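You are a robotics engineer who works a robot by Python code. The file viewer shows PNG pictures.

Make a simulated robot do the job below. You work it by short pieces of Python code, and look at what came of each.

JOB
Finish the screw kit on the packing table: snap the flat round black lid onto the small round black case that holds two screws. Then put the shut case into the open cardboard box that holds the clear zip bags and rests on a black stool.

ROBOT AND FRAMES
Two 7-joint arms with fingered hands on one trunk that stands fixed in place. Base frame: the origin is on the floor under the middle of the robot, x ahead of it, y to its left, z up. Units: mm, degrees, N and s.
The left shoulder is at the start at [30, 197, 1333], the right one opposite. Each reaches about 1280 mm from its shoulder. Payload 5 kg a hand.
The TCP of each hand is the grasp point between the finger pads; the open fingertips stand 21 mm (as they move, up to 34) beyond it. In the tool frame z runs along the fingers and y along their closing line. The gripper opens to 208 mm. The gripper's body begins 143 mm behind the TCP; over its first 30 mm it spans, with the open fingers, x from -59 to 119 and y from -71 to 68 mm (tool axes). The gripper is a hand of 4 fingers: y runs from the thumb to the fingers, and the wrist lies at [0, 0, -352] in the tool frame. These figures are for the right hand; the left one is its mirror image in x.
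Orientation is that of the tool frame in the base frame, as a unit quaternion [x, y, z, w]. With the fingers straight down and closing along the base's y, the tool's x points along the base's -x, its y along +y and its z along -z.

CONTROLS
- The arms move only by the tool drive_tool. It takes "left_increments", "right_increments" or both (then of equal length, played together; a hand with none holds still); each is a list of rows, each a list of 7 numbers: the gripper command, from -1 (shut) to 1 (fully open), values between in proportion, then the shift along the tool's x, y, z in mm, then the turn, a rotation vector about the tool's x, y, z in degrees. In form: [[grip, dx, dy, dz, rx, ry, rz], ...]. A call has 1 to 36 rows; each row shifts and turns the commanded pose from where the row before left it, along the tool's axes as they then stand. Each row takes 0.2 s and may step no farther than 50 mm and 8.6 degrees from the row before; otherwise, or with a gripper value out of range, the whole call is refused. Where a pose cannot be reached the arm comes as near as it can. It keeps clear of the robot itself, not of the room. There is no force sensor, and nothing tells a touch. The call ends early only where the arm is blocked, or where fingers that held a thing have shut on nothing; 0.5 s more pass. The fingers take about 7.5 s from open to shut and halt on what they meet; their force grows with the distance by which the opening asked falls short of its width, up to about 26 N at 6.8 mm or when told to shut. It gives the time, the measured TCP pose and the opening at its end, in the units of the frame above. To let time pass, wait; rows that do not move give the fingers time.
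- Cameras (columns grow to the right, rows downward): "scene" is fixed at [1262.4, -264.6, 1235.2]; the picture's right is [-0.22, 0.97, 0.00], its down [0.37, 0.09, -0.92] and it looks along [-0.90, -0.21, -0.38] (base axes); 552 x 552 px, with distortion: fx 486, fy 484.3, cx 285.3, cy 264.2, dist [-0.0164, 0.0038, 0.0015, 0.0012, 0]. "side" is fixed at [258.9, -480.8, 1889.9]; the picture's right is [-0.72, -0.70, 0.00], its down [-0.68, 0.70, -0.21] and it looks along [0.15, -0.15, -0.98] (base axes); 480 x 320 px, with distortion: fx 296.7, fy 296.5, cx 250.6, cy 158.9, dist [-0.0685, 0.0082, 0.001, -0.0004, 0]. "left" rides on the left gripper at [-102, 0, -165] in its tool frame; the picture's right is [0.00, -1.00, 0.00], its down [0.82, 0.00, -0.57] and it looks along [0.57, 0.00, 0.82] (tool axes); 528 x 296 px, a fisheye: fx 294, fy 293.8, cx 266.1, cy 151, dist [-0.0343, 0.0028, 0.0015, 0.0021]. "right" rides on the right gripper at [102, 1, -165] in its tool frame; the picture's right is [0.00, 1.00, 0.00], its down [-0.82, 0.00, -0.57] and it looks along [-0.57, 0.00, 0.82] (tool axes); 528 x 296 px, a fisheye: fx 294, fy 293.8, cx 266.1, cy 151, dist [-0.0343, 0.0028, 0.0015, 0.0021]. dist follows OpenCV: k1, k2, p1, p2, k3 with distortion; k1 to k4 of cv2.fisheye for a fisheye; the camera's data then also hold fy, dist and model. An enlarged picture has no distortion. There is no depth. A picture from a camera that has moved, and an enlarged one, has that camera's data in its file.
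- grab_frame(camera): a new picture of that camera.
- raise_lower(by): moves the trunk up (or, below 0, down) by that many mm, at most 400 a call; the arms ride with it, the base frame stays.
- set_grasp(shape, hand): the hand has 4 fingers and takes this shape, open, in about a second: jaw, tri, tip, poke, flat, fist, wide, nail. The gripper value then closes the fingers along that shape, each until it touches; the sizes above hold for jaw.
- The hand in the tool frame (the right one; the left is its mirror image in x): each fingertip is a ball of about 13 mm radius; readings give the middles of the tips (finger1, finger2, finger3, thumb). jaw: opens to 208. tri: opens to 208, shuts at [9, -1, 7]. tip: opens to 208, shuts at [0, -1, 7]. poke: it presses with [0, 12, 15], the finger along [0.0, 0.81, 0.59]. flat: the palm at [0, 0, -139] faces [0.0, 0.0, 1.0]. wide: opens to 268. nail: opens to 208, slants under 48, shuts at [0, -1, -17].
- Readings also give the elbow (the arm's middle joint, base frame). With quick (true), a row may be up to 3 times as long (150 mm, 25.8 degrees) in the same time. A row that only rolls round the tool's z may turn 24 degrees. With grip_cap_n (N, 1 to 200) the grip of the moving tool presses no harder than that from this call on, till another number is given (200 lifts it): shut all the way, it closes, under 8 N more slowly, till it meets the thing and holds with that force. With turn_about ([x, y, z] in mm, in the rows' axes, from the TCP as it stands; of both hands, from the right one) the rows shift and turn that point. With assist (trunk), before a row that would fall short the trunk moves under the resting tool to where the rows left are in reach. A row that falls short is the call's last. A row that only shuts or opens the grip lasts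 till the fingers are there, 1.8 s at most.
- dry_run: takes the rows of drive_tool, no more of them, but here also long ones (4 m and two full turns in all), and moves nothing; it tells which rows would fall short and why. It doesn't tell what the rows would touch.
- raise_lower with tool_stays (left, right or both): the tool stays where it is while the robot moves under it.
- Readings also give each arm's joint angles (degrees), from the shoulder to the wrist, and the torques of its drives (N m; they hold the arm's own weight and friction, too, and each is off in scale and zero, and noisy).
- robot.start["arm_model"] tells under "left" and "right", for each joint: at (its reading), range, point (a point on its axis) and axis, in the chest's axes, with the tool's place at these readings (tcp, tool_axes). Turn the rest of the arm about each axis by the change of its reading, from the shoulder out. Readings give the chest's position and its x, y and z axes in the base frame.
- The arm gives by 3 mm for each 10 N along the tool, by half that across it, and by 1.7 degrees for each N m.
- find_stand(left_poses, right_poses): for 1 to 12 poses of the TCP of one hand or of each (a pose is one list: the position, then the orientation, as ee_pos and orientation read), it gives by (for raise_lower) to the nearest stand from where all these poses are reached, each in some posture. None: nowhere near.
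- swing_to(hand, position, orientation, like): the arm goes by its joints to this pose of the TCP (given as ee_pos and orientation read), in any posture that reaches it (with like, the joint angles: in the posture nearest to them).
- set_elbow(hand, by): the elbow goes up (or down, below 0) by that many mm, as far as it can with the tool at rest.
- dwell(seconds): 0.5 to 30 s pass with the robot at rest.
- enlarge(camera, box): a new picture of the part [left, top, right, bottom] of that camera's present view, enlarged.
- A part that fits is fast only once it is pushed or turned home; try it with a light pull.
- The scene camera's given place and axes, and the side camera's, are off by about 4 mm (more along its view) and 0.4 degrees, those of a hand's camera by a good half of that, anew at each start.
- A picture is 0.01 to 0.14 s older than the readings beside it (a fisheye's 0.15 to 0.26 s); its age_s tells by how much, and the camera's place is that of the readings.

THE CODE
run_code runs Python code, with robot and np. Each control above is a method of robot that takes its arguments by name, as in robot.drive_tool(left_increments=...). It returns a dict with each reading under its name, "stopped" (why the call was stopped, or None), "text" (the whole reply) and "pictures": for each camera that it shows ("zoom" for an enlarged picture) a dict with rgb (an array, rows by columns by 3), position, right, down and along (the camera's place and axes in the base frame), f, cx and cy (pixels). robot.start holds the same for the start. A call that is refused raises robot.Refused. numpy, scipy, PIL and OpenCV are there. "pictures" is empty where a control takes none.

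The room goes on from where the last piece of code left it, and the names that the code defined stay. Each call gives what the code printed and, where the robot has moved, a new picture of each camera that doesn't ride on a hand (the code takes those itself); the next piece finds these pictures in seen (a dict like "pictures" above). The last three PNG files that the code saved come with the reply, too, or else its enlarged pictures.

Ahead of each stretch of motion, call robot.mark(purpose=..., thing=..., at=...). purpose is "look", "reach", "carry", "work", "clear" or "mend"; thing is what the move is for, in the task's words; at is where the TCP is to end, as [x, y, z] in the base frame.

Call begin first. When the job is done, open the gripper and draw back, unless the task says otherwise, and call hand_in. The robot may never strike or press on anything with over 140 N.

Request:
begin()

```text
The code runs in /workdir/runs/start0.
clock: 0.0
left_ee_pos: [700.9, -129.7, 972.9]
left_orientation: [-0.001, 1.0, 0.0, 0.0]
left_width: 207.9
left_shape: jaw
left_fingertips: [[-37.1, 117.0, 7.9], [0.2, 116.9, 7.7], [36.8, 116.4, 7.6], [0.2, -119.9, 6.8]]
left_joint angles: [-37.6, 60.8, -20.6, 84.1, 0.0, 45.6, 115.8]
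left_joint torques: [-21.09, -51.94, 1.28, -23.48, -0.55, 0.16, -0.23]
left_elbow: [387.7, 23.5, 1607.3]
right_ee_pos: [43.4, -761.0, 959.8]
right_orientation: [0.0, 1.0, 0.001, -0.001]
right_width: 207.9
right_shape: jaw
right_fingertips: [[36.8, 116.4, 9.3], [-0.1, 116.0, 9.0], [-36.7, 116.3, 8.8], [-0.7, -119.4, 6.0]]
right_joint angles: [110.8, 18.5, 25.7, 116.0, -18.6, 28.1, -162.7]
right_joint torques: [0.7, -35.72, 1.82, -6.74, -0.42, 0.38, 0.5]
right_elbow: [-20.5, -520.1, 1686.2]
trunk travel left (down, up): [-186.0, 304.0]
chest position: [3.4, -4.6, 1331.9]
chest axes: [[1.0, -0.0004, -0.0024], [0.0004, 1.0, 0.0031], [0.0024, -0.0031, 1.0]]
at 0 s; pictures: scene, side
```

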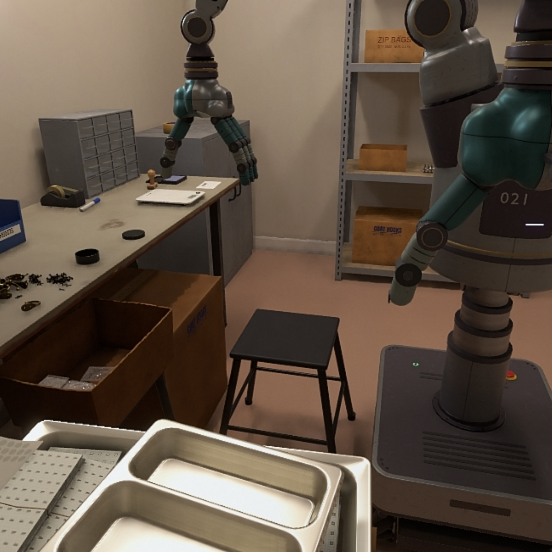

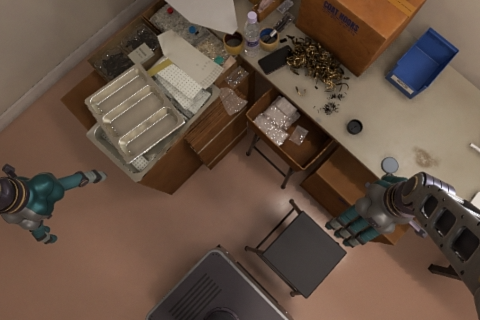

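```python
from PIL import Image
import json
print(robot.start.keys())
for k,v in robot.start['pictures'].items():
    print(k,{a:(b if a!='rgb' else b.shape) for a,b in v.items()})
print(json.dumps(robot.start['arm_model'],default=str))
z1=robot.enlarge(camera='scene',box=[60,200,160,300])
z2=robot.enlarge(camera='side',box=[330,105,420,185])
z3=robot.enlarge(camera='side',box=[230,70,360,190])
for i,z in enumerate([z1,z2,z3]):
    p=z['pictures']['zoom']
    print({a:(b if a!='rgb' else b.shape) for a,b in p.items()})
    Image.fromarray(p['rgb']).save(f'z{i}.png')
```

```text
dict_keys(['stopped', 'text', 'clock', 'left_ee_pos', 'left_orientation', 'left_width', 'left_shape', 'left_fingertips', 'left_joint angles', 'left_joint torques', 'left_elbow', 'right_ee_pos', 'right_orientation', 'right_width', 'right_shape', 'right_fingertips', 'right_joint angles', 'right_joint torques', 'right_elbow', 'trunk travel left (down, up)', 'chest position', 'chest axes', 'pictures', 'arm_model'])
scene {'position': array([1262.4, -264.6, 1235.2]), 'right': array([-0.223 ,  0.9748,  0.    ]), 'down': array([ 0.3727,  0.0853, -0.924 ]), 'along': array([-0.9008, -0.206 , -0.3824]), 'f': 486.0, 'cx': 285.3, 'cy': 264.2, 'fy': 484.3, 'dist': array([-0.0164,  0.0038,  0.0015,  0.0012,  0.    ]), 'model': 'radial', 'age_s': 0.113, 'rgb': (552, 552, 3)}
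right {'position': array([ -59.2, -760.5, 1122.8]), 'right': array([0.0061, 1.    , 0.0023]), 'down': array([ 0.8216, -0.0063,  0.57  ]), 'along': array([ 0.57  , -0.0016, -0.8216]), 'f': 294.0, 'cx': 266.1, 'cy': 151.0, 'fy': 293.8, 'dist': array([-0.0343,  0.0028,  0.0015,  0.0021]), 'model': 'fisheye', 'age_s': 0.2, 'rgb': (296, 528, 3)}
left {'position': array([ 802.4, -129.3, 1138.5]), 'right': array([ 4.e-03, -1.e+00,  5.e-04]), 'down': array([-0.8209, -0.003 ,  0.571 ]), 'along': array([-0.571 , -0.0026, -0.8209]), 'f': 294.0, 'cx': 266.1, 'cy': 151.0, 'fy': 293.8, 'dist': array([-0.0343,  0.0028,  0.0015,  0.0021]), 'model': 'fisheye', 'age_s': 0.197, 'rgb': (296, 528, 3)}
side {'position': array([ 258.9, -480.8, 1889.9]), 'right': array([-0.7167, -0.6974,  0.    ]), 'down': array([-0.6812,  0.7   , -0.2144]), 'along': array([ 0.1495, -0.1537, -0.9767]), 'f': 296.7, 'cx': 250.6, 'cy': 158.9, 'fy': 296.5, 'dist': array([-0.0685,  0.0082,  0.001 , -0.0004,  0.    ]), 'model': 'radial', 'age_s': 0.113, 'rgb': (320, 480, 3)}
{"left": {"at": [-37.59, 60.8, -20.61, 84.08, -0.03, 45.61, 115.78], "range": [[-129.0, 129.0], [-84.0, 118.0], [-147.0, 147.0], [2.0, 147.0], [-164.0, 164.0], [-115.0, 115.0], [-172.0, 172.0]], "point": [[27.2, 139.5, -165.9], [26.9, 201.0, 1.2], [125.9, 153.6, 93.5], [382.0, 30.6, 276.0], [500.4, -26.8, 208.8], [694.5, -121.4, 0.1], [694.8, -121.7, -69.9]], "axis": [[-0.0022, 0.3458, 0.9383], [0.6106, 0.7435, -0.2726], [-0.6902, 0.3309, -0.6435], [0.4349, 0.9005, -0.0034], [-0.6465, 0.3148, 0.695], [0.4352, 0.9004, -0.003], [-0.0044, 0.0055, 1.0]], "slides": [false, false, false, false, false, false, false], "tcp": [696.0, -123.3, -352.0], "tool_axes": [[-1.0, 0.0003, -0.0044], [0.0003, 1.0, -0.0055], [0.0044, -0.0055, -1.0]]}, "right": {"at":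 [110.82, 18.5, 25.69, 116.03, -18.6, 28.07, -162.73], "range": [[-129.0, 129.0], [-84.0, 118.0], [-147.0, 147.0], [2.0, 147.0], [-164.0, 164.0], [-115.0, 115.0], [-172.0, 172.0]], "point": [[27.2, -132.2, -165.0], [26.9, -192.7, 2.4], [10.4, -279.0, 115.9], [-23.6, -514.8, 355.2], [-5.9, -617.3, 250.3], [37.0, -753.7, -13.8], [37.2, -754.0, -83.8]], "axis": [[0.0022, 0.34, -0.9404], [0.935, -0.3342, -0.1186], [-0.1146, -0.6013, 0.7908], [0.9881, 0.0134, 0.1534], [0.1428, -0.4539, -0.8795], [0.9549, 0.297, 0.0017], [0.0035, -0.0053, -1.0]], "slides": [false, false, false, false, false, false, false], "tcp": [38.2, -755.5, -366.0], "tool_axes": [[-1.0, 0.0, -0.0035], [0.0, 1.0, -0.0053], [0.0035, -0.0053, -1.0]]}}
{'position': array([1262.4, -264.6, 1235.2]), 'right': array([-0.223 ,  0.9748,  0.    ]), 'down': array([ 0.3727,  0.0853, -0.924 ]), 'along': array([-0.9008, -0.206 , -0.3824]), 'f': 2656.1, 'cx': 1238.2, 'cy': 355.2, 'age_s': 0.113, 'rgb': (552, 552, 3)}
{'position': array([ 258.9, -480.8, 1889.9]), 'right': array([-0.7167, -0.6974,  0.    ]), 'down': array([-0.6812,  0.7   , -0.2144]), 'along': array([ 0.1495, -0.1537, -0.9767]), 'f': 1156.8, 'cx': -254.7, 'cy': 216.1, 'age_s': 0.113, 'rgb': (320, 480, 3)}
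{'position': array([ 258.9, -480.8, 1889.9]), 'right': array([-0.7167, -0.6974,  0.    ]), 'down': array([-0.6812,  0.7   , -0.2144]), 'along': array([ 0.1495, -0.1537, -0.9767]), 'f': 778.3, 'cx': 121.3, 'cy': 237.5, 'age_s': 0.113, 'rgb': (320, 480, 3)}
at 0 s; pictures: z0.png, z1.png, z2.png
```

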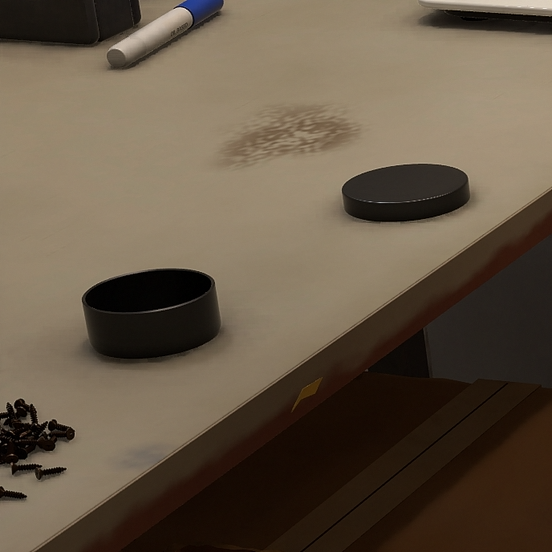

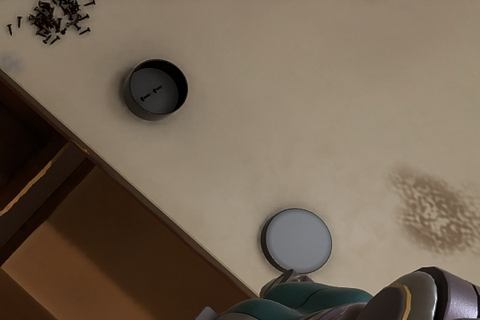

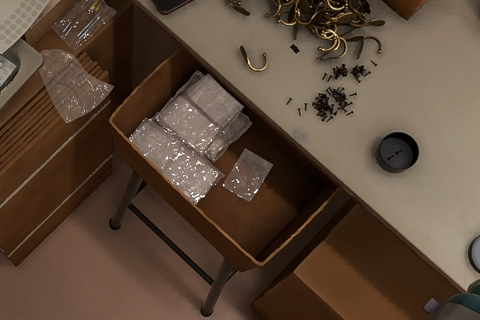

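```python
import cv2
def zoom(cam,box,name=None):
    p=robot.enlarge(camera=cam,box=box)['pictures']['zoom']
    if name: Image.fromarray(p['rgb']).save(name)
    return p
def ray(p,u,v):
    u=np.atleast_1d(np.array(u,float)); v=np.atleast_1d(np.array(v,float))
    if 'dist' in p:
        K=np.array([[p['f'],0,p['cx']],[0,p.get('fy',p['f']),p['cy']],[0,0,1]])
        pts=np.stack([u,v],-1).reshape(-1,1,2)
        if p['model']=='fisheye': q=cv2.fisheye.undistortPoints(pts,K,np.array(p['dist']))
        else: q=cv2.undistortPoints(pts,K,np.array(p['dist']))
        x,y=q[:,0,0],q[:,0,1]
    else:
        x=(u-p['cx'])/p['f']; y=(v-p['cy'])/p['f']
    d=x[:,None]*p['right']+y[:,None]*p['down']+p['along']
    d/=np.linalg.norm(d,axis=1)[:,None]
    return d
def onz(p,u,v,z):
    d=ray(p,u,v); t=(z-p['position'][2])/d[:,2]
    return np.squeeze(p['position']+t[:,None]*d)
def proj(p,P):
    P=np.atleast_2d(np.array(P,float))-p['position']
    c=np.stack([P@p['right'],P@p['down'],P@p['along']],-1)
    if 'dist' in p:
        K=np.array([[p['f'],0,p['cx']],[0,p.get('fy',p['f']),p['cy']],[0,0,1]])
        if p['model']=='fisheye': q,_=cv2.fisheye.projectPoints(c.reshape(-1,1,3),np.zeros(3),np.zeros(3),K,np.array(p['dist']))
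        else: q,_=cv2.projectPoints(c.reshape(-1,1,3),np.zeros(3),np.zeros(3),K,np.array(p['dist']))
        return np.squeeze(q)
    return np.squeeze(np.stack([c[:,0]/c[:,2]*p['f']+p['cx'],c[:,1]/c[:,2]*p['f']+p['cy']],-1))
def tri(obs):
    A=np.zeros((3,3));b=np.zeros(3)
    for p,u,v in obs:
        d=ray(p,u,v)[0]; M=np.eye(3)-np.outer(d,d); A+=M; b+=M@p['position']
    X=np.linalg.solve(A,b)
    e=[np.linalg.norm(np.cross(X-p['position'],ray(p,u,v)[0])) for p,u,v in obs]
    return X,e
np.set_printoptions(precision=2,suppress=True)
sc_case=zoom('scene',[66,236,110,280]); sc_lid=zoom('scene',[112,213,156,257])
sd_case=zoom('side',[336,115,372,139]); sd_lid=zoom('side',[372,153,408,177])
def up(a,s): return cv2.resize(a,None,fx=s,fy=s,interpolation=cv2.INTER_CUBIC)
def gam(a,g=0.6): return (255*(a/255.)**g).astype(np.uint8)
Image.fromarray(gam(np.hstack([sc_case['rgb'],sc_lid['rgb']]))).save('a.png')
Image.fromarray(gam(np.hstack([sd_case['rgb'],sd_lid['rgb']]))).save('b.png')
P0=robot.start['pictures']
Image.fromarray(up(np.vstack([P0['right']['rgb'],P0['left']['rgb']]),1.7)).save('c.png')
for p in (sc_case,sc_lid,sd_case,sd_lid): print(p['f'],p['cx'],p['cy'])
print(tri([(z1['pictures']['zoom'],149,291),(z2['pictures']['zoom'],159,87)]))
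print(tri([(z1['pictures']['zoom'],405,183),(z2['pictures']['zoom'],299,240)]))
```

```text
6024.5 2732.4 355.3
6036.1 2160.7 641.9
3837.6 -1111.9 578.0
3773.4 -1563.0 81.8
(array([  221.98, -1040.02,   777.93]), [np.float64(2.3846199673646673), np.float64(2.3846199673645767)])
(array([   20.41, -1019.18,   767.26]), [np.float64(2.8477369117981266), np.float64(2.8477369117979037)])
at 0 s; pictures: a.png, b.png, c.png
```

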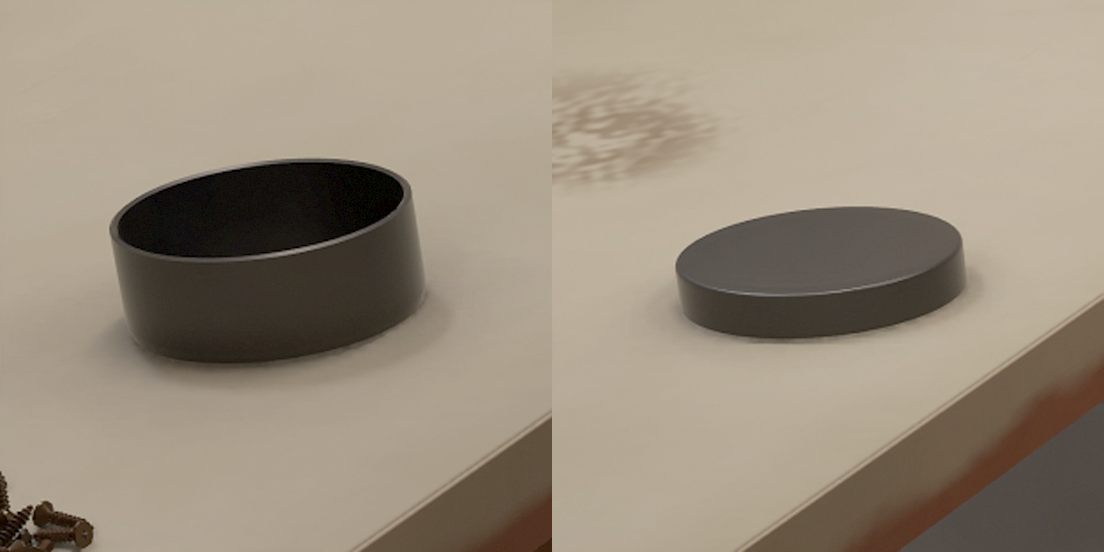

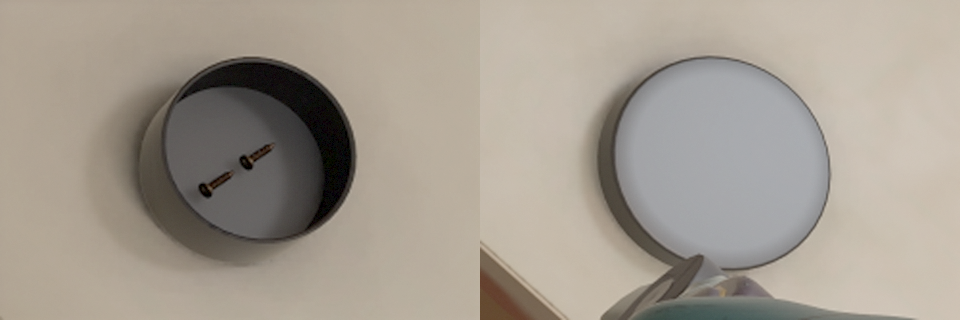

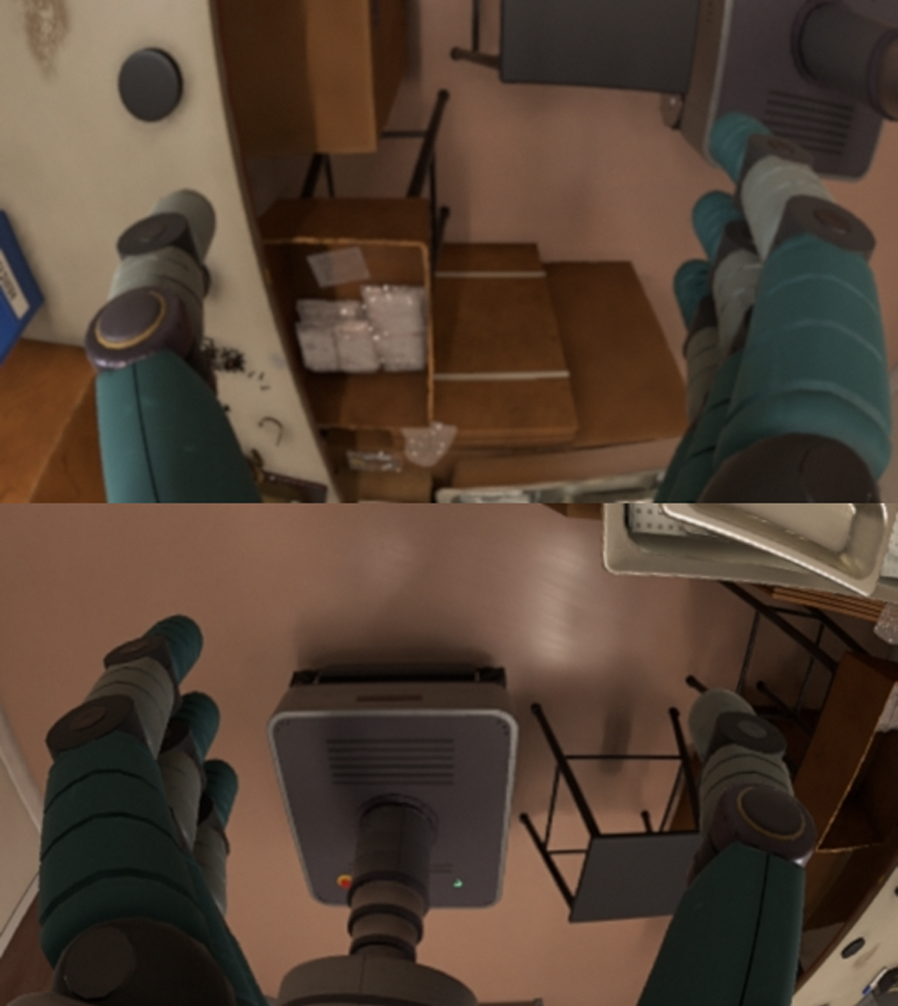

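```python
from scipy.optimize import least_squares
from scipy import ndimage as ndi
rt_lid=zoom('right',[52,24,124,74])
def silhouette(p,seed,thr=None,show=False):
    g=cv2.GaussianBlur(p['rgb'].astype(np.float32),(0,0),0.8)
    return g
def cylpts(c,r,z,n=360):
    a=np.linspace(0,2*np.pi,n,endpoint=False)
    return np.stack([c[0]+r*np.cos(a),c[1]+r*np.sin(a),np.full(n,z)],-1)
def overlay(p,polys,s=1,g=0.6):
    im=np.ascontiguousarray(gam(up(p['rgb'],s),g))
    cols=[(255,0,0),(0,255,0),(0,128,255),(255,255,0),(255,0,255),(0,255,255)]
    for i,P in enumerate(polys):
        q=(np.atleast_2d(proj(p,P))+0.5)*s-0.5
        for x,y in q[::4] if len(q)>100 else q:
            if abs(x)<1e4 and abs(y)<1e4: cv2.circle(im,(int(round(x)),int(round(y))),1,cols[i%6],-1)
    return im
for p,pt in ((sc_case,(260,300)),(sc_lid,(260,310)),(sc_lid,(260,240)),(sc_lid,(260,345)),(sc_lid,(260,180)),(sd_case,(150,190)),(sd_case,(130,190)),(sd_lid,(240,160)),(sd_lid,(125,160)),(sd_lid,(110,160))):
    print(p['rgb'][pt[1],pt[0]])
Image.fromarray(gam(up(rt_lid['rgb'],2))).save('a.png')
Image.fromarray(gam(up(sc_case['rgb'][120:400,80:460],3))).save('b.png')
Image.fromarray(gam(up(sc_lid['rgb'][160:380,80:460],3))).save('c.png')
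```

```text
[21 16 12]
[25 21 16]
[48 43 38]
[128 114  92]
[161 143 119]
[38 31 25]
[77 70 57]
[126 129 132]
[38 33 26]
[99 89 74]
at 0 s; pictures: a.png, b.png, c.png
```

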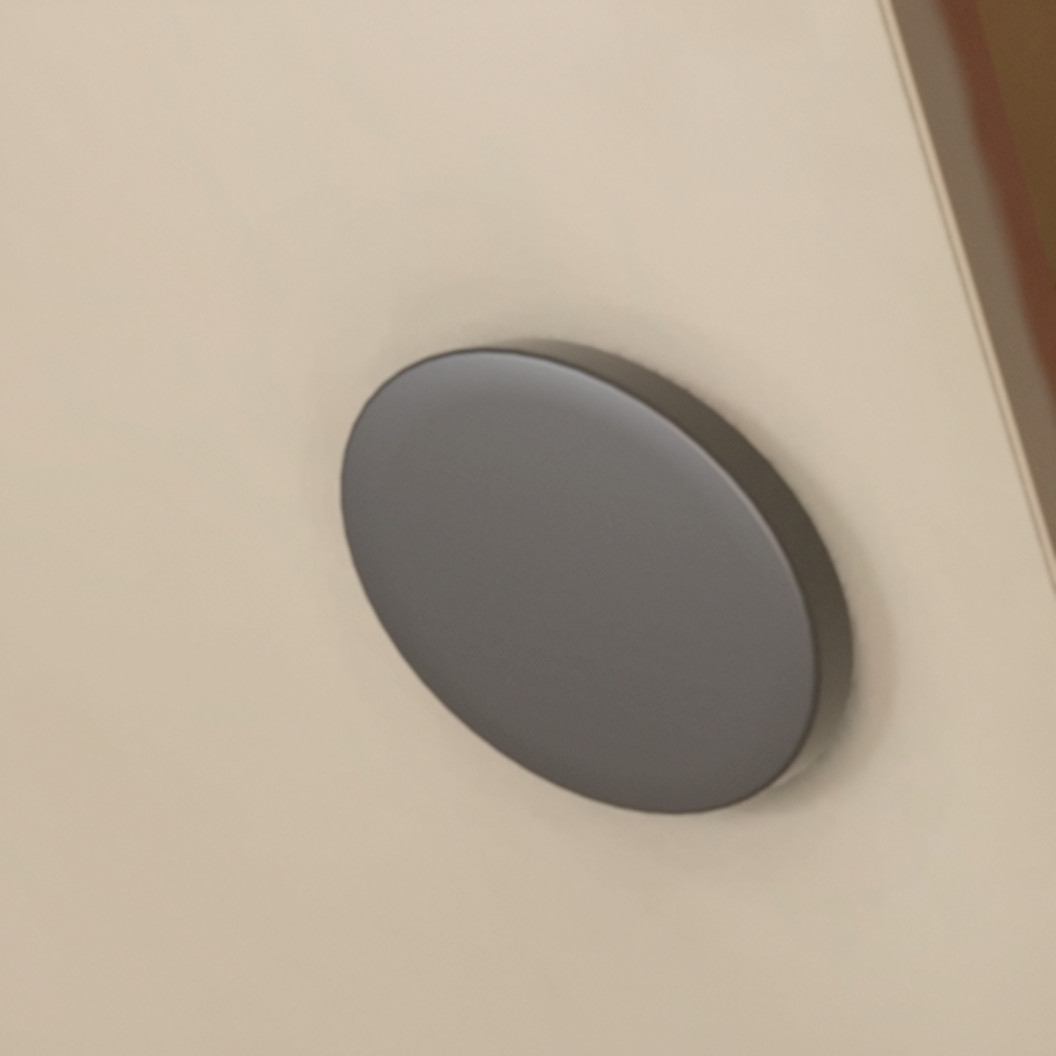

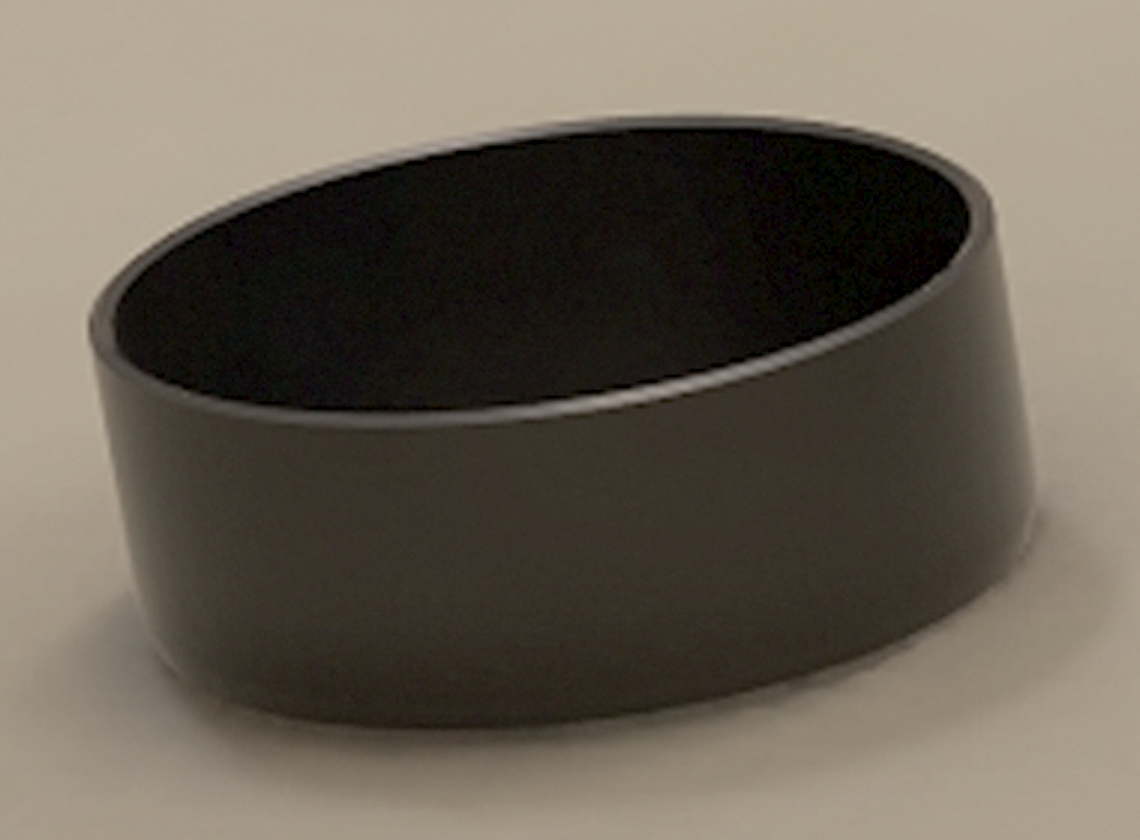

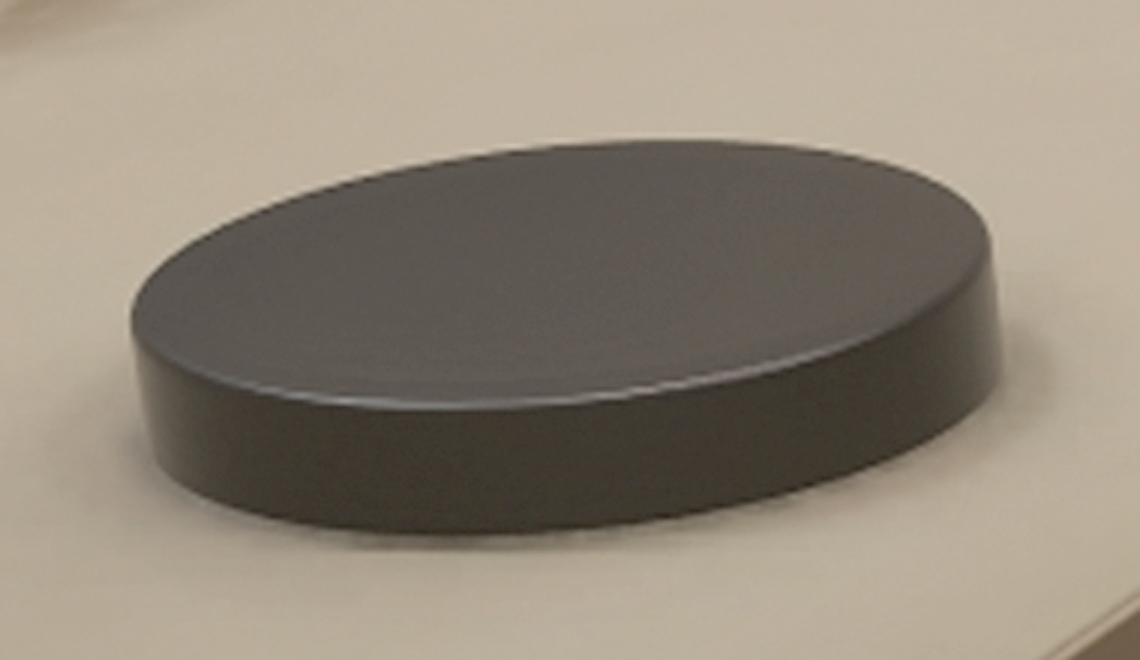

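```python
def cv(pts,s,ox,oy): 
    a=np.array(pts,float); return (a+0.5)/s-0.5+[ox,oy]
case_top_sc=cv([(88,325),(130,262),(220,205),(400,146),(550,120),(680,113),(830,123),(930,152),(993,210),(960,278),(850,342),(700,390),(550,420),(400,429),(250,422),(130,383)],3,80,120)
case_bot_sc=cv([(200,690),(300,720),(450,730),(600,720),(750,690),(900,638),(1010,570)],3,80,120)
lid_top_sc=cv([(131,318),(170,262),(280,203),(450,158),(680,139),(850,154),(950,190),(990,240),(950,295),(820,355),(650,392),(450,408),(280,397),(170,362)],3,80,160)
lid_bot_sc=cv([(180,485),(280,520),(450,535),(600,527),(750,500),(900,450),(985,395)],3,80,160)
lid_top_rt=cv([(341,490),(360,412),(410,366),(485,348),(580,370),(680,430),(765,525),(812,625),(817,690),(790,765),(735,803),(675,814),(580,795),(480,735),(400,650),(355,565)],2,0,0)
lid_bot_rt=cv([(550,339),(620,355),(700,400),(780,478),(835,570),(853,650),(845,710)],2,0,0)
case_top_sd=np.array([(250,57),(300,67),(340,102),(356,155),(340,205),(305,234),(265,243),(215,230),(178,195),(162,145),(175,97),(210,66)],float)
lid_top_sd=np.array([(710,56),(770,74),(815,120),(830,175),(815,228),(770,263),(660,244),(625,200),(613,150),(628,97),(665,66)],float)-[480,0]
def fitc(p,pts,z):
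    Q=onz(p,pts[:,0],pts[:,1],z)[:,:2]
    r=least_squares(lambda x:np.linalg.norm(Q-x[:2],axis=1)-x[2],[*Q.mean(0),30])
    return r.x,np.std(r.fun)
for z in (758,762,766,770,774):
    print('lid',z,fitc(sc_lid,lid_top_sc,z),fitc(sd_lid,lid_top_sd,z),fitc(rt_lid,lid_top_rt,z))
for z in (770,774,778,782,786):
    print('case',z,fitc(sc_case,case_top_sc,z),fitc(sd_case,case_top_sd,z))
def height(p,top,bot,z):
    c,_=fitc(p,top,z)
    r=least_squares(lambda h:np.linalg.norm(onz(p,bot[:,0],bot[:,1],z-h[0])[:,:2]-c[:2],axis=1)-c[2],[10.])
    return r.x,np.std(r.fun)
print(height(sc_lid,lid_top_sc,lid_bot_sc,766),height(rt_lid,lid_top_rt,lid_bot_rt,766))
c,_=fitc(sc_case,case_top_sc,778)
r=least_squares(lambda h:np.linalg.norm(onz(sc_case,case_bot_sc[:,0],case_bot_sc[:,1],778-h[0])[:,:2]-c[:2],axis=1)-c[2],[22.]);print(r.x,r.fun)
```

```text
lid 758 (array([   -3.08, -1030.14,    33.79]), np.float64(0.3425009745805543)) (array([   19.31, -1025.55,    33.12]), np.float64(0.23889566562554873)) (array([   16.74, -1019.09,    33.04]), np.float64(0.21174119862607696))
lid 762 (array([    7.53, -1023.72,    33.5 ]), np.float64(0.3396300527483412)) (array([   20.16, -1023.62,    33.  ]), np.float64(0.23805143675153156)) (array([   15.91, -1016.25,    32.67]), np.float64(0.20941947495688892))
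lid 766 (array([   18.13, -1017.3 ,    33.22]), np.float64(0.3367591309161608)) (array([   21.  , -1021.7 ,    32.88]), np.float64(0.23720720787753333)) (array([   15.08, -1013.42,    32.31]), np.float64(0.20709775128777555))
lid 770 (array([   28.74, -1010.89,    32.94]), np.float64(0.3338882090839585)) (array([   21.85, -1019.77,    32.77]), np.float64(0.2363629790034907)) (array([   14.25, -1010.58,    31.95]), np.float64(0.2047760276186332))
lid 774 (array([   39.35, -1004.47,    32.66]), np.float64(0.3310172872517549)) (array([   22.7 , -1017.85,    32.65]), np.float64(0.23551875012947898)) (array([   13.41, -1007.75,    31.59]), np.float64(0.2024543039494664))
case 770 (array([  204.74, -1050.34,    30.95]), np.float64(0.5762805162961705)) (array([  223.21, -1046.33,    29.84]), np.float64(0.2390401474622997))
case 774 (array([  213.83, -1043.58,    30.69]), np.float64(0.5713253957777421)) (array([  223.34, -1044.31,    29.73]), np.float64(0.23818635641858493))
case 778 (array([  222.92, -1036.82,    30.42]), np.float64(0.5663702752592545)) (array([  223.47, -1042.29,    29.63]), np.float64(0.23733256537489253))
case 782 (array([  232.02, -1030.07,    30.16]), np.float64(0.5614151547407826)) (array([  223.59, -1040.27,    29.52]), np.float64(0.23647877433117925))
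case 786 (array([  241.11, -1023.31,    29.89]), np.float64(0.5564600342223499)) (array([  223.72, -1038.25,    29.41]), np.float64(0.23562498328747788))
(array([10.48]), np.float64(0.4830801437190525)) (array([10.36]), np.float64(0.22150802134062514))
[22.46] [-0.57 -0.09  0.24  0.52  0.12 -0.39 -0.54]
at 0 s; pictures: none, as the robot has not moved
```

```python
sc_box=zoom('scene',[0,260,190,450]); sd_box=zoom('side',[236,80,350,180]); rt_box=zoom('right',[140,105,280,265])
Image.fromarray(gam(up(sc_box['rgb'],2),0.45)).save('a.png')
Image.fromarray(gam(up(sd_box['rgb'],2.5),0.5)).save('b.png')
Image.fromarray(gam(up(rt_box['rgb'],2),0.5)).save('c.png')
```

```text
at 0 s; pictures: a.png, b.png, c.png
```

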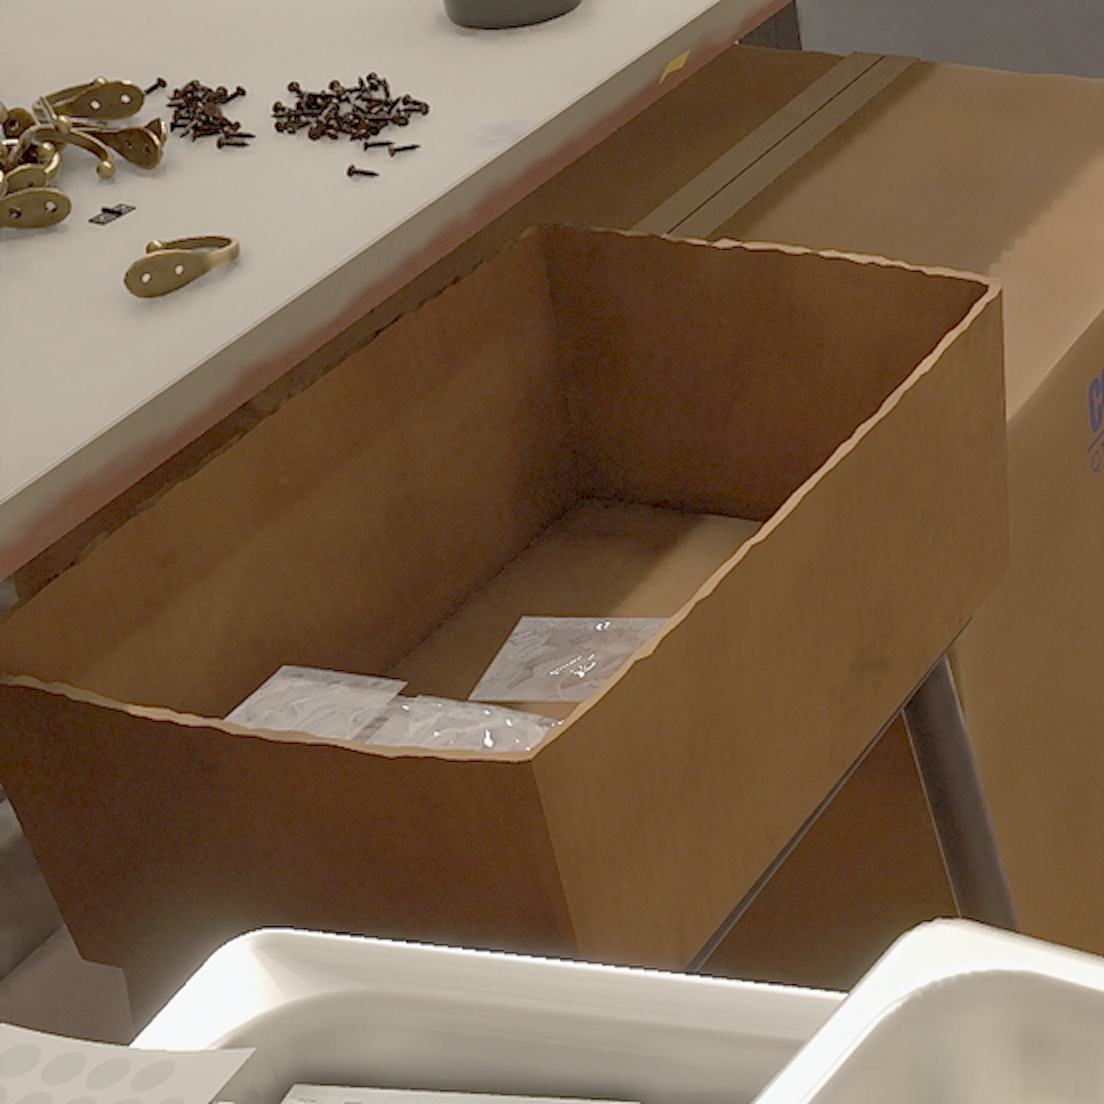

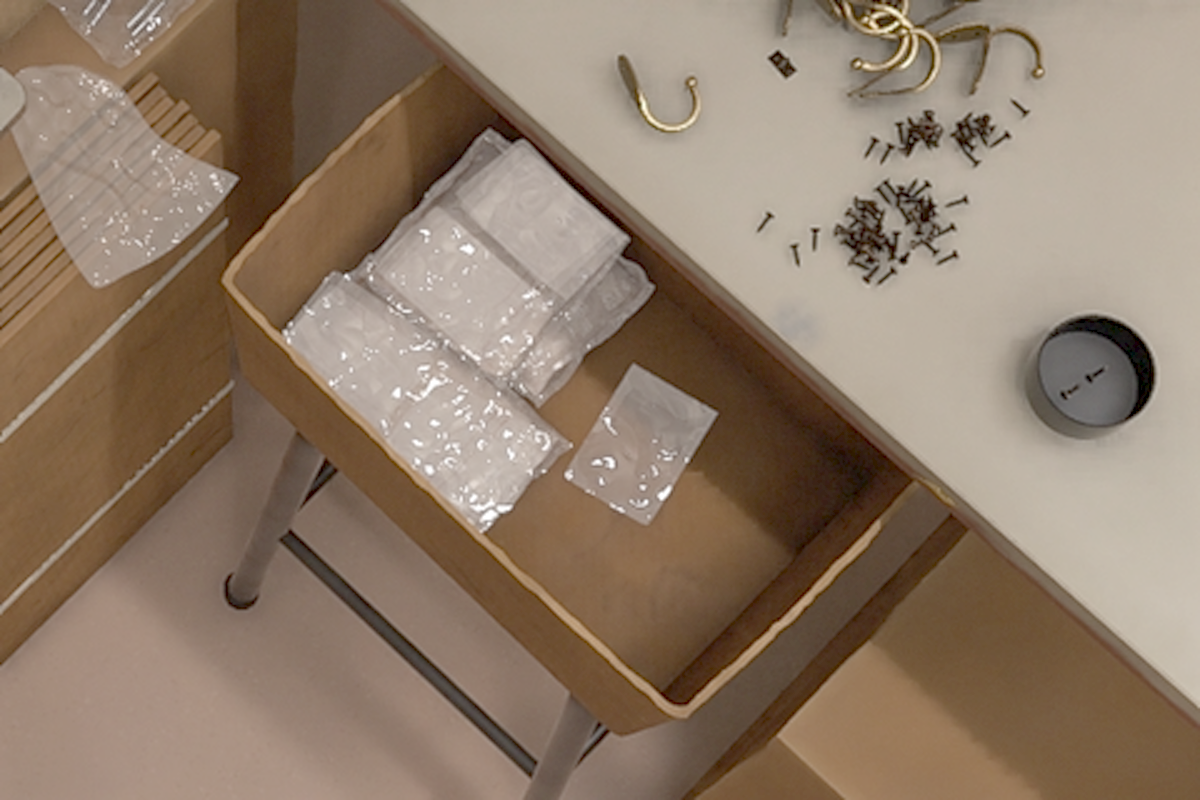

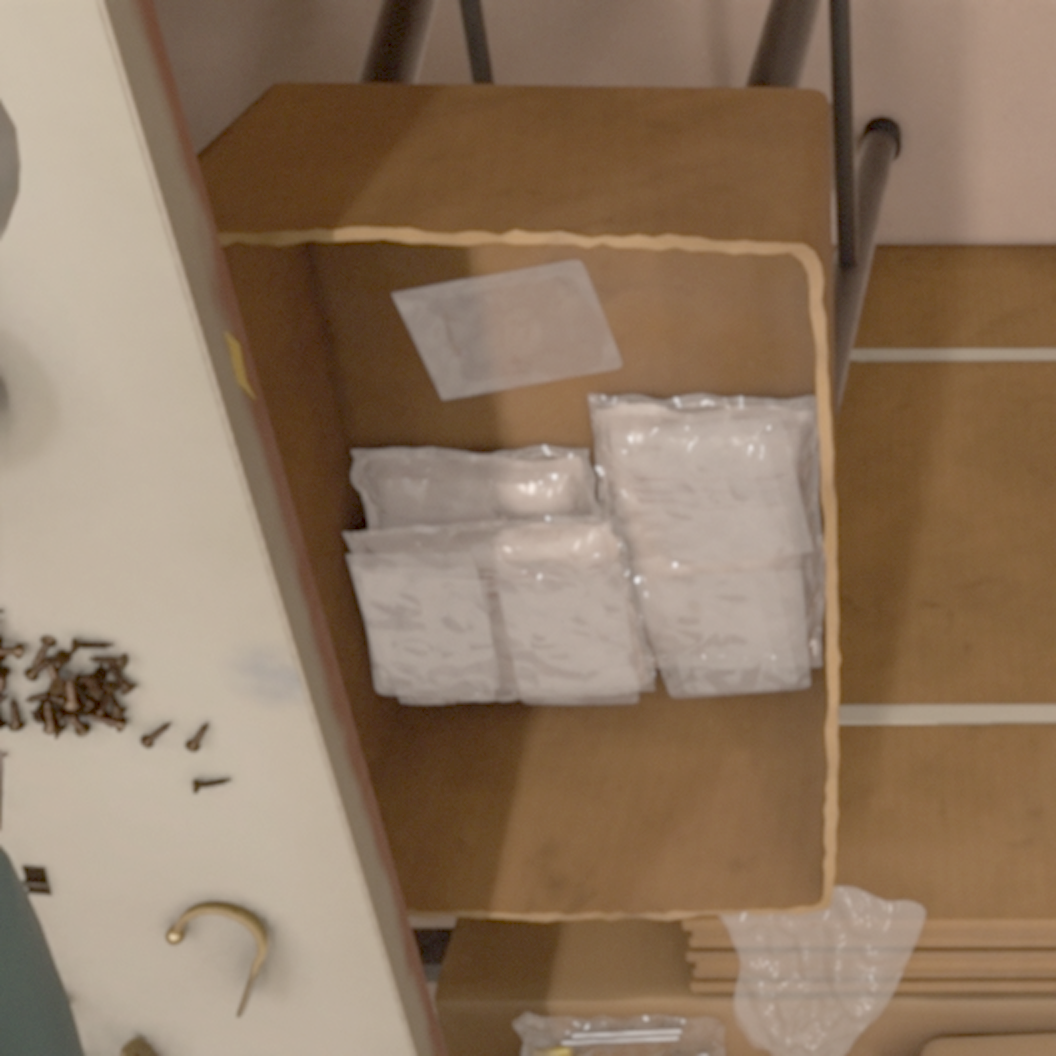

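```python
def o(p,s,u,v): return (p,(u+.5)/s-.5,(v+.5)/s-.5)
print('rim near',tri([o(sc_box,2,998,283),o(sd_box,2.5,680,714),o(rt_box,2,814,250)]))
print('rim far',tri([o(sc_box,2,530,757),o(sd_box,2.5,225,280),o(rt_box,2,828,905)]))
print('bag c1',tri([o(sc_box,2,522,617),o(sd_box,2.5,718,414),o(rt_box,2,391,293)]))
print('bag c2',tri([o(sc_box,2,468,699),o(sd_box,2.5,634,363),o(rt_box,2,442,400)]))
print('bag c3',tri([o(sd_box,2.5,647,525),o(rt_box,2,581,260)]))
print('bag c4',tri([o(sd_box,2.5,565,477),o(rt_box,2,623,367)]))
print('stack c',tri([o(sd_box,2.5,572,444),o(rt_box,2,589,395)]))
print('stack top',tri([o(sc_box,2,284,666),o(sd_box,2.5,631,238),o(rt_box,2,343,533)]))
print('bottom outer',tri([o(sc_box,2,1008,572),o(sd_box,2.5,620,735),o(rt_box,2,826,92)]))
for z in (640,650,660): print('rim under table',onz(sc_box,545/2,226/2,z))
for z in (480,490,500): print('floor corner',onz(sc_box,585/2,497/2,z),onz(sc_box,760/2,520/2,z))
print('table edge',onz(sd_box,420/2.5,15/2.5,755),onz(sd_box,1190/2.5,700/2.5,755),onz(rt_box,120/2,0,755),onz(rt_box,415/2,1040/2,755))
from scipy.spatial.transform import Rotation as Ro
def Rdown(yaw): return Ro.from_euler('z',yaw,degrees=True)*Ro.from_quat([0,1,0,0])
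for yaw in (0,-45,-90,45,90):
    q=list(Rdown(yaw).as_quat())
    try: print(yaw,robot.find_stand(right_poses=[[17,-1017,776]+q,[221,-1038,790]+q,[221,-1038,860]+q,[320,-860,520]+q])['text'])
    except Exception as e: print(e)
Image.fromarray(gam(up(zoom('scene',[150,70,270,200])['rgb'],2))).save('a.png')
Image.fromarray(gam(up(zoom('scene',[370,200,480,320])['rgb'],1.5))).save('b.png')
Image.fromarray(gam(up(zoom('side',[0,150,130,260])['rgb'],2))).save('c.png')
```

```text
rim near (array([ 252.45, -795.4 ,  654.51]), [np.float64(1.4931759703257543), np.float64(5.752323839257342), np.float64(4.715078840538222)])
rim far (array([ 599.64, -801.61,  653.86]), [np.float64(1.804122062331056), np.float64(5.377945386247834), np.float64(4.127266959873916)])
bag c1 (array([ 360.38, -985.07,  521.16]), [np.float64(1.655875434798858), np.float64(4.984269150899893), np.float64(4.012463683046034)])
bag c2 (array([ 418.82, -972.84,  521.05]), [np.float64(2.0641972491923157), np.float64(5.683794397362535), np.float64(4.169719946161455)])
bag c3 (array([ 347.38, -904.94,  513.32]), [np.float64(4.37653398058506), np.float64(4.37653398058508)])
bag c4 (array([ 403.4 , -892.21,  515.05]), [np.float64(4.170244032817239), np.float64(4.170244032817083)])
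stack c (array([ 413.77, -907.93,  521.94]), [np.float64(4.646917476381417), np.float64(4.6469174763814625)])
stack top (array([  465.97, -1016.33,   560.8 ]), [np.float64(3.3369408393658593), np.float64(7.159776179933557), np.float64(6.920750056619484)])
bottom outer (array([ 269.05, -796.96,  514.02]), [np.float64(1.903380885228922), np.float64(6.1625593291315965), np.float64(4.42992167391815)])
rim under table [  219.73 -1043.11   640.  ]
rim under table [  237.25 -1030.03   650.  ]
rim under table [  254.77 -1016.95   660.  ]
floor corner [  206.32 -1056.46   480.  ] [ 205.95 -959.86  480.  ]
floor corner [  220.3  -1045.98   490.  ] [ 219.94 -950.65  490.  ]
floor corner [  234.28 -1035.49   500.  ] [ 233.93 -941.45  500.  ]
table edge [ 604.05 -956.71  755.  ] [  80.13 -954.69  755.  ] [ 111.97 -943.81  755.  ] [ 533.96 -946.54  755.  ]
0 by: -100.0
-45 by: -100.0
-90 by: -100.0
45 by: -100.0
90 by: -100.0
at 0 s; pictures: scene, side, a.png, b.png, c.png
```

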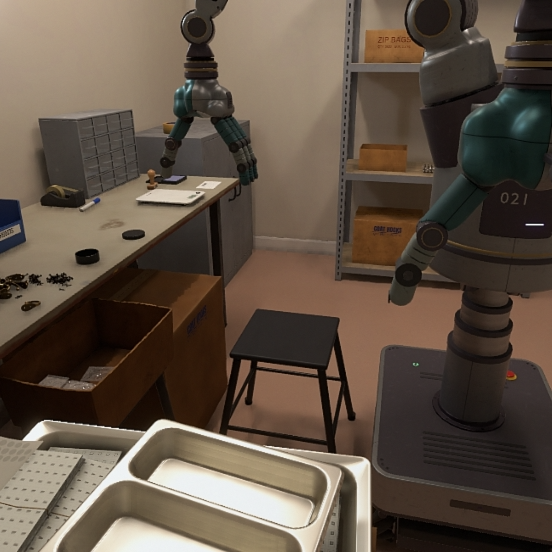

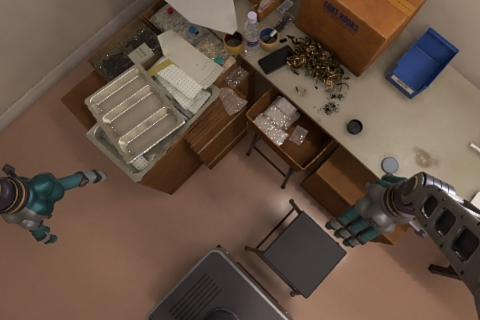

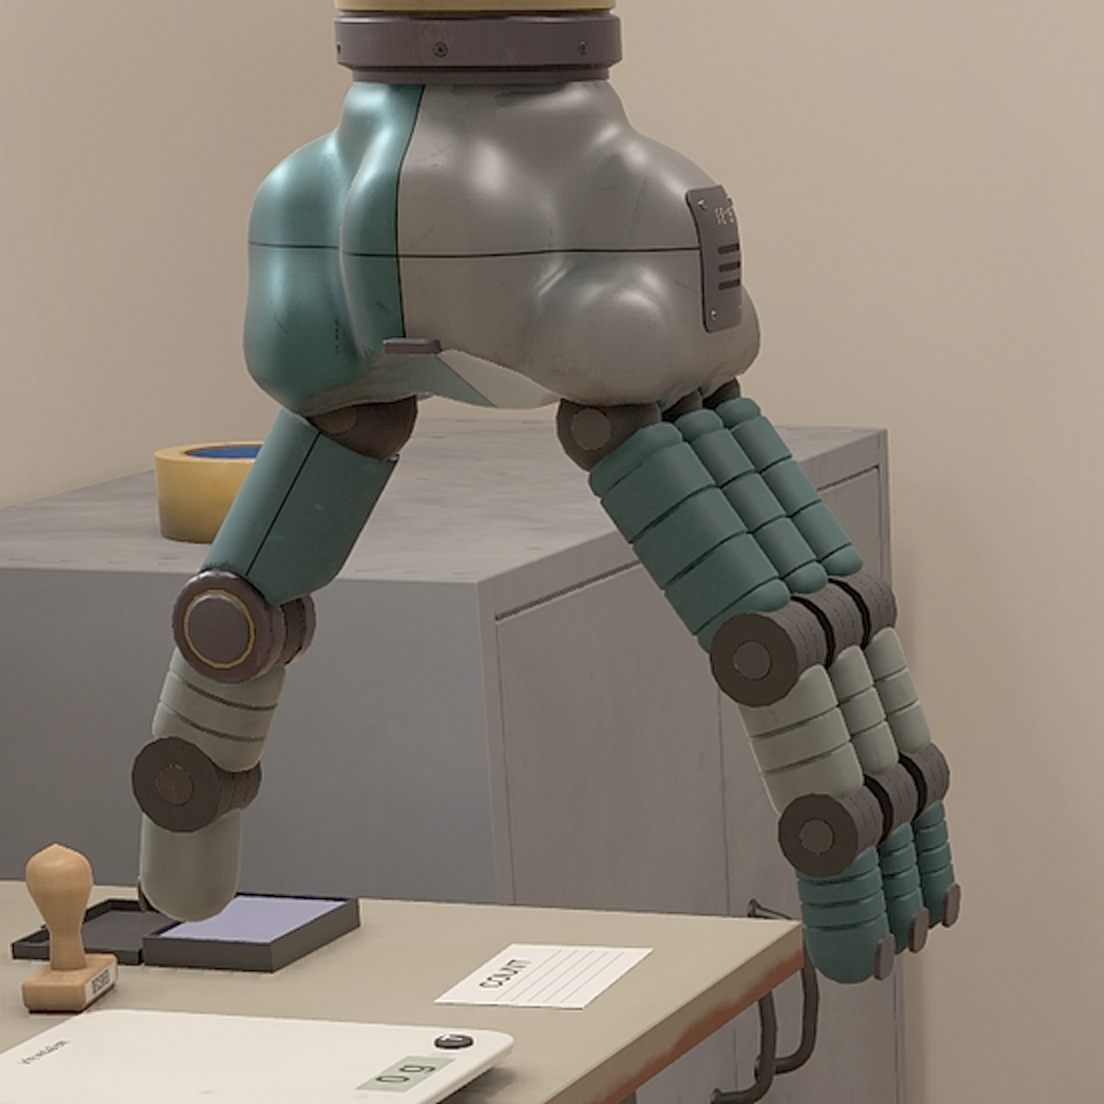

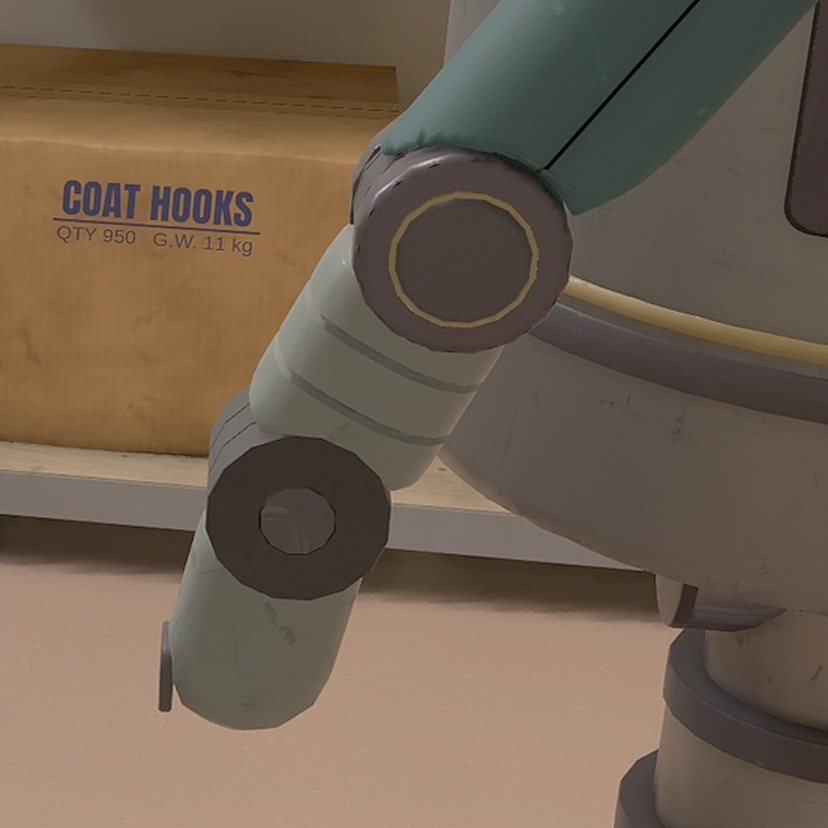

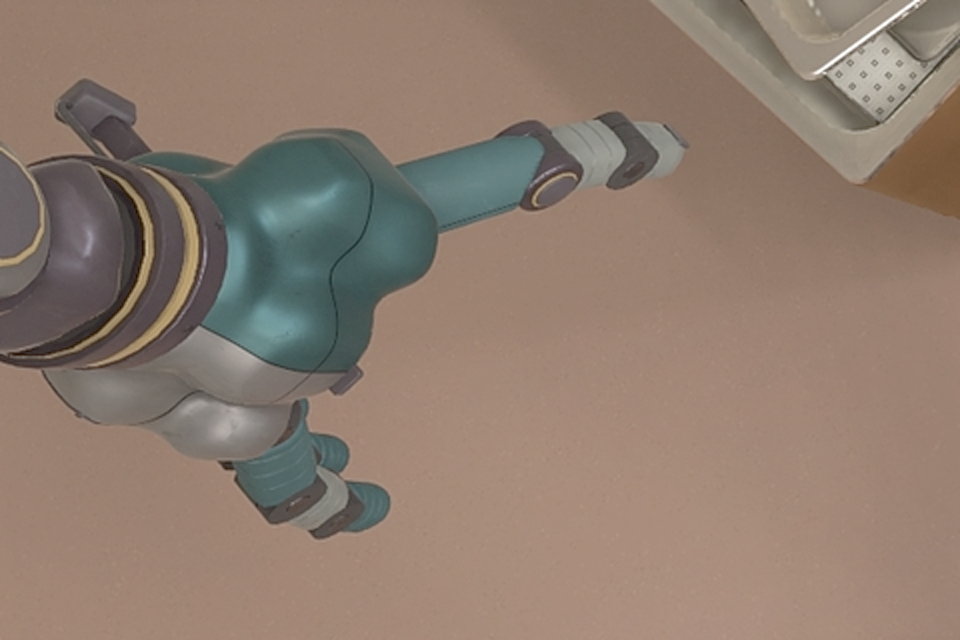

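```python
from scipy.spatial.transform import Slerp
S=dict(robot.start)
def cur(): return np.array(S['right_ee_pos'],float),Ro.from_quat(S['right_orientation'])
def g_of(w): return float(np.clip(w/208*2-1,-1,1))
def rows_from(p0,R0,poses):
    rows=[];p,R=np.array(p0,float),R0
    for (pn,Rn,g) in poses:
        d=R.inv().apply(np.array(pn,float)-p); rv=(R.inv()*Rn).as_rotvec(degrees=True)
        rows.append([float(g),*map(float,d),*map(float,rv)]); p,R=np.array(pn,float),Rn
    return rows
p0,R0=cur()
path=[([17,-1017,840],Rdown(0),0),([17,-1017,785],Rdown(0),0),([17,-1017,840],Rdown(0),0),([221,-1038,850],Rdown(0),0),([221,-1038,790],Rdown(0),0),([221,-1038,850],Rdown(0),0),([335,-870,830],Rdown(-90),0),([335,-870,700],Rdown(-90),0),([335,-870,620],Rdown(-90),0),([335,-870,555],Rdown(-90),0)]
print(robot.dry_run(right_increments=rows_from(p0,R0,path))['text'])
for ps in ([[17,-1017,785,0,1,0,0],[221,-1038,785,0,1,0,0]],[[335,-870,555]+list(Rdown(-90).as_quat())]):
    print(robot.find_stand(right_poses=ps)['text'])
sc_t=zoom('scene',[130,300,382,552]); sd_t=zoom('side',[60,60,210,190]); lf_t=zoom('left',[330,0,528,120])
Image.fromarray(up(sc_t['rgb'],1.5)).save('a.png');Image.fromarray(up(sd_t['rgb'],2)).save('b.png');Image.fromarray(up(lf_t['rgb'],1.5)).save('c.png')
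```

```text
every row is in reach
right fingertips at the last pose, as now bent (base frame): [[450.0, -833.0, 548.0], [450.0, -870.0, 548.0], [450.0, -907.0, 548.0], [215.0, -870.0, 551.0]]
by: -100.0
by: -100.0
at 0 s; pictures: scene, side, a.png, b.png, c.png
```

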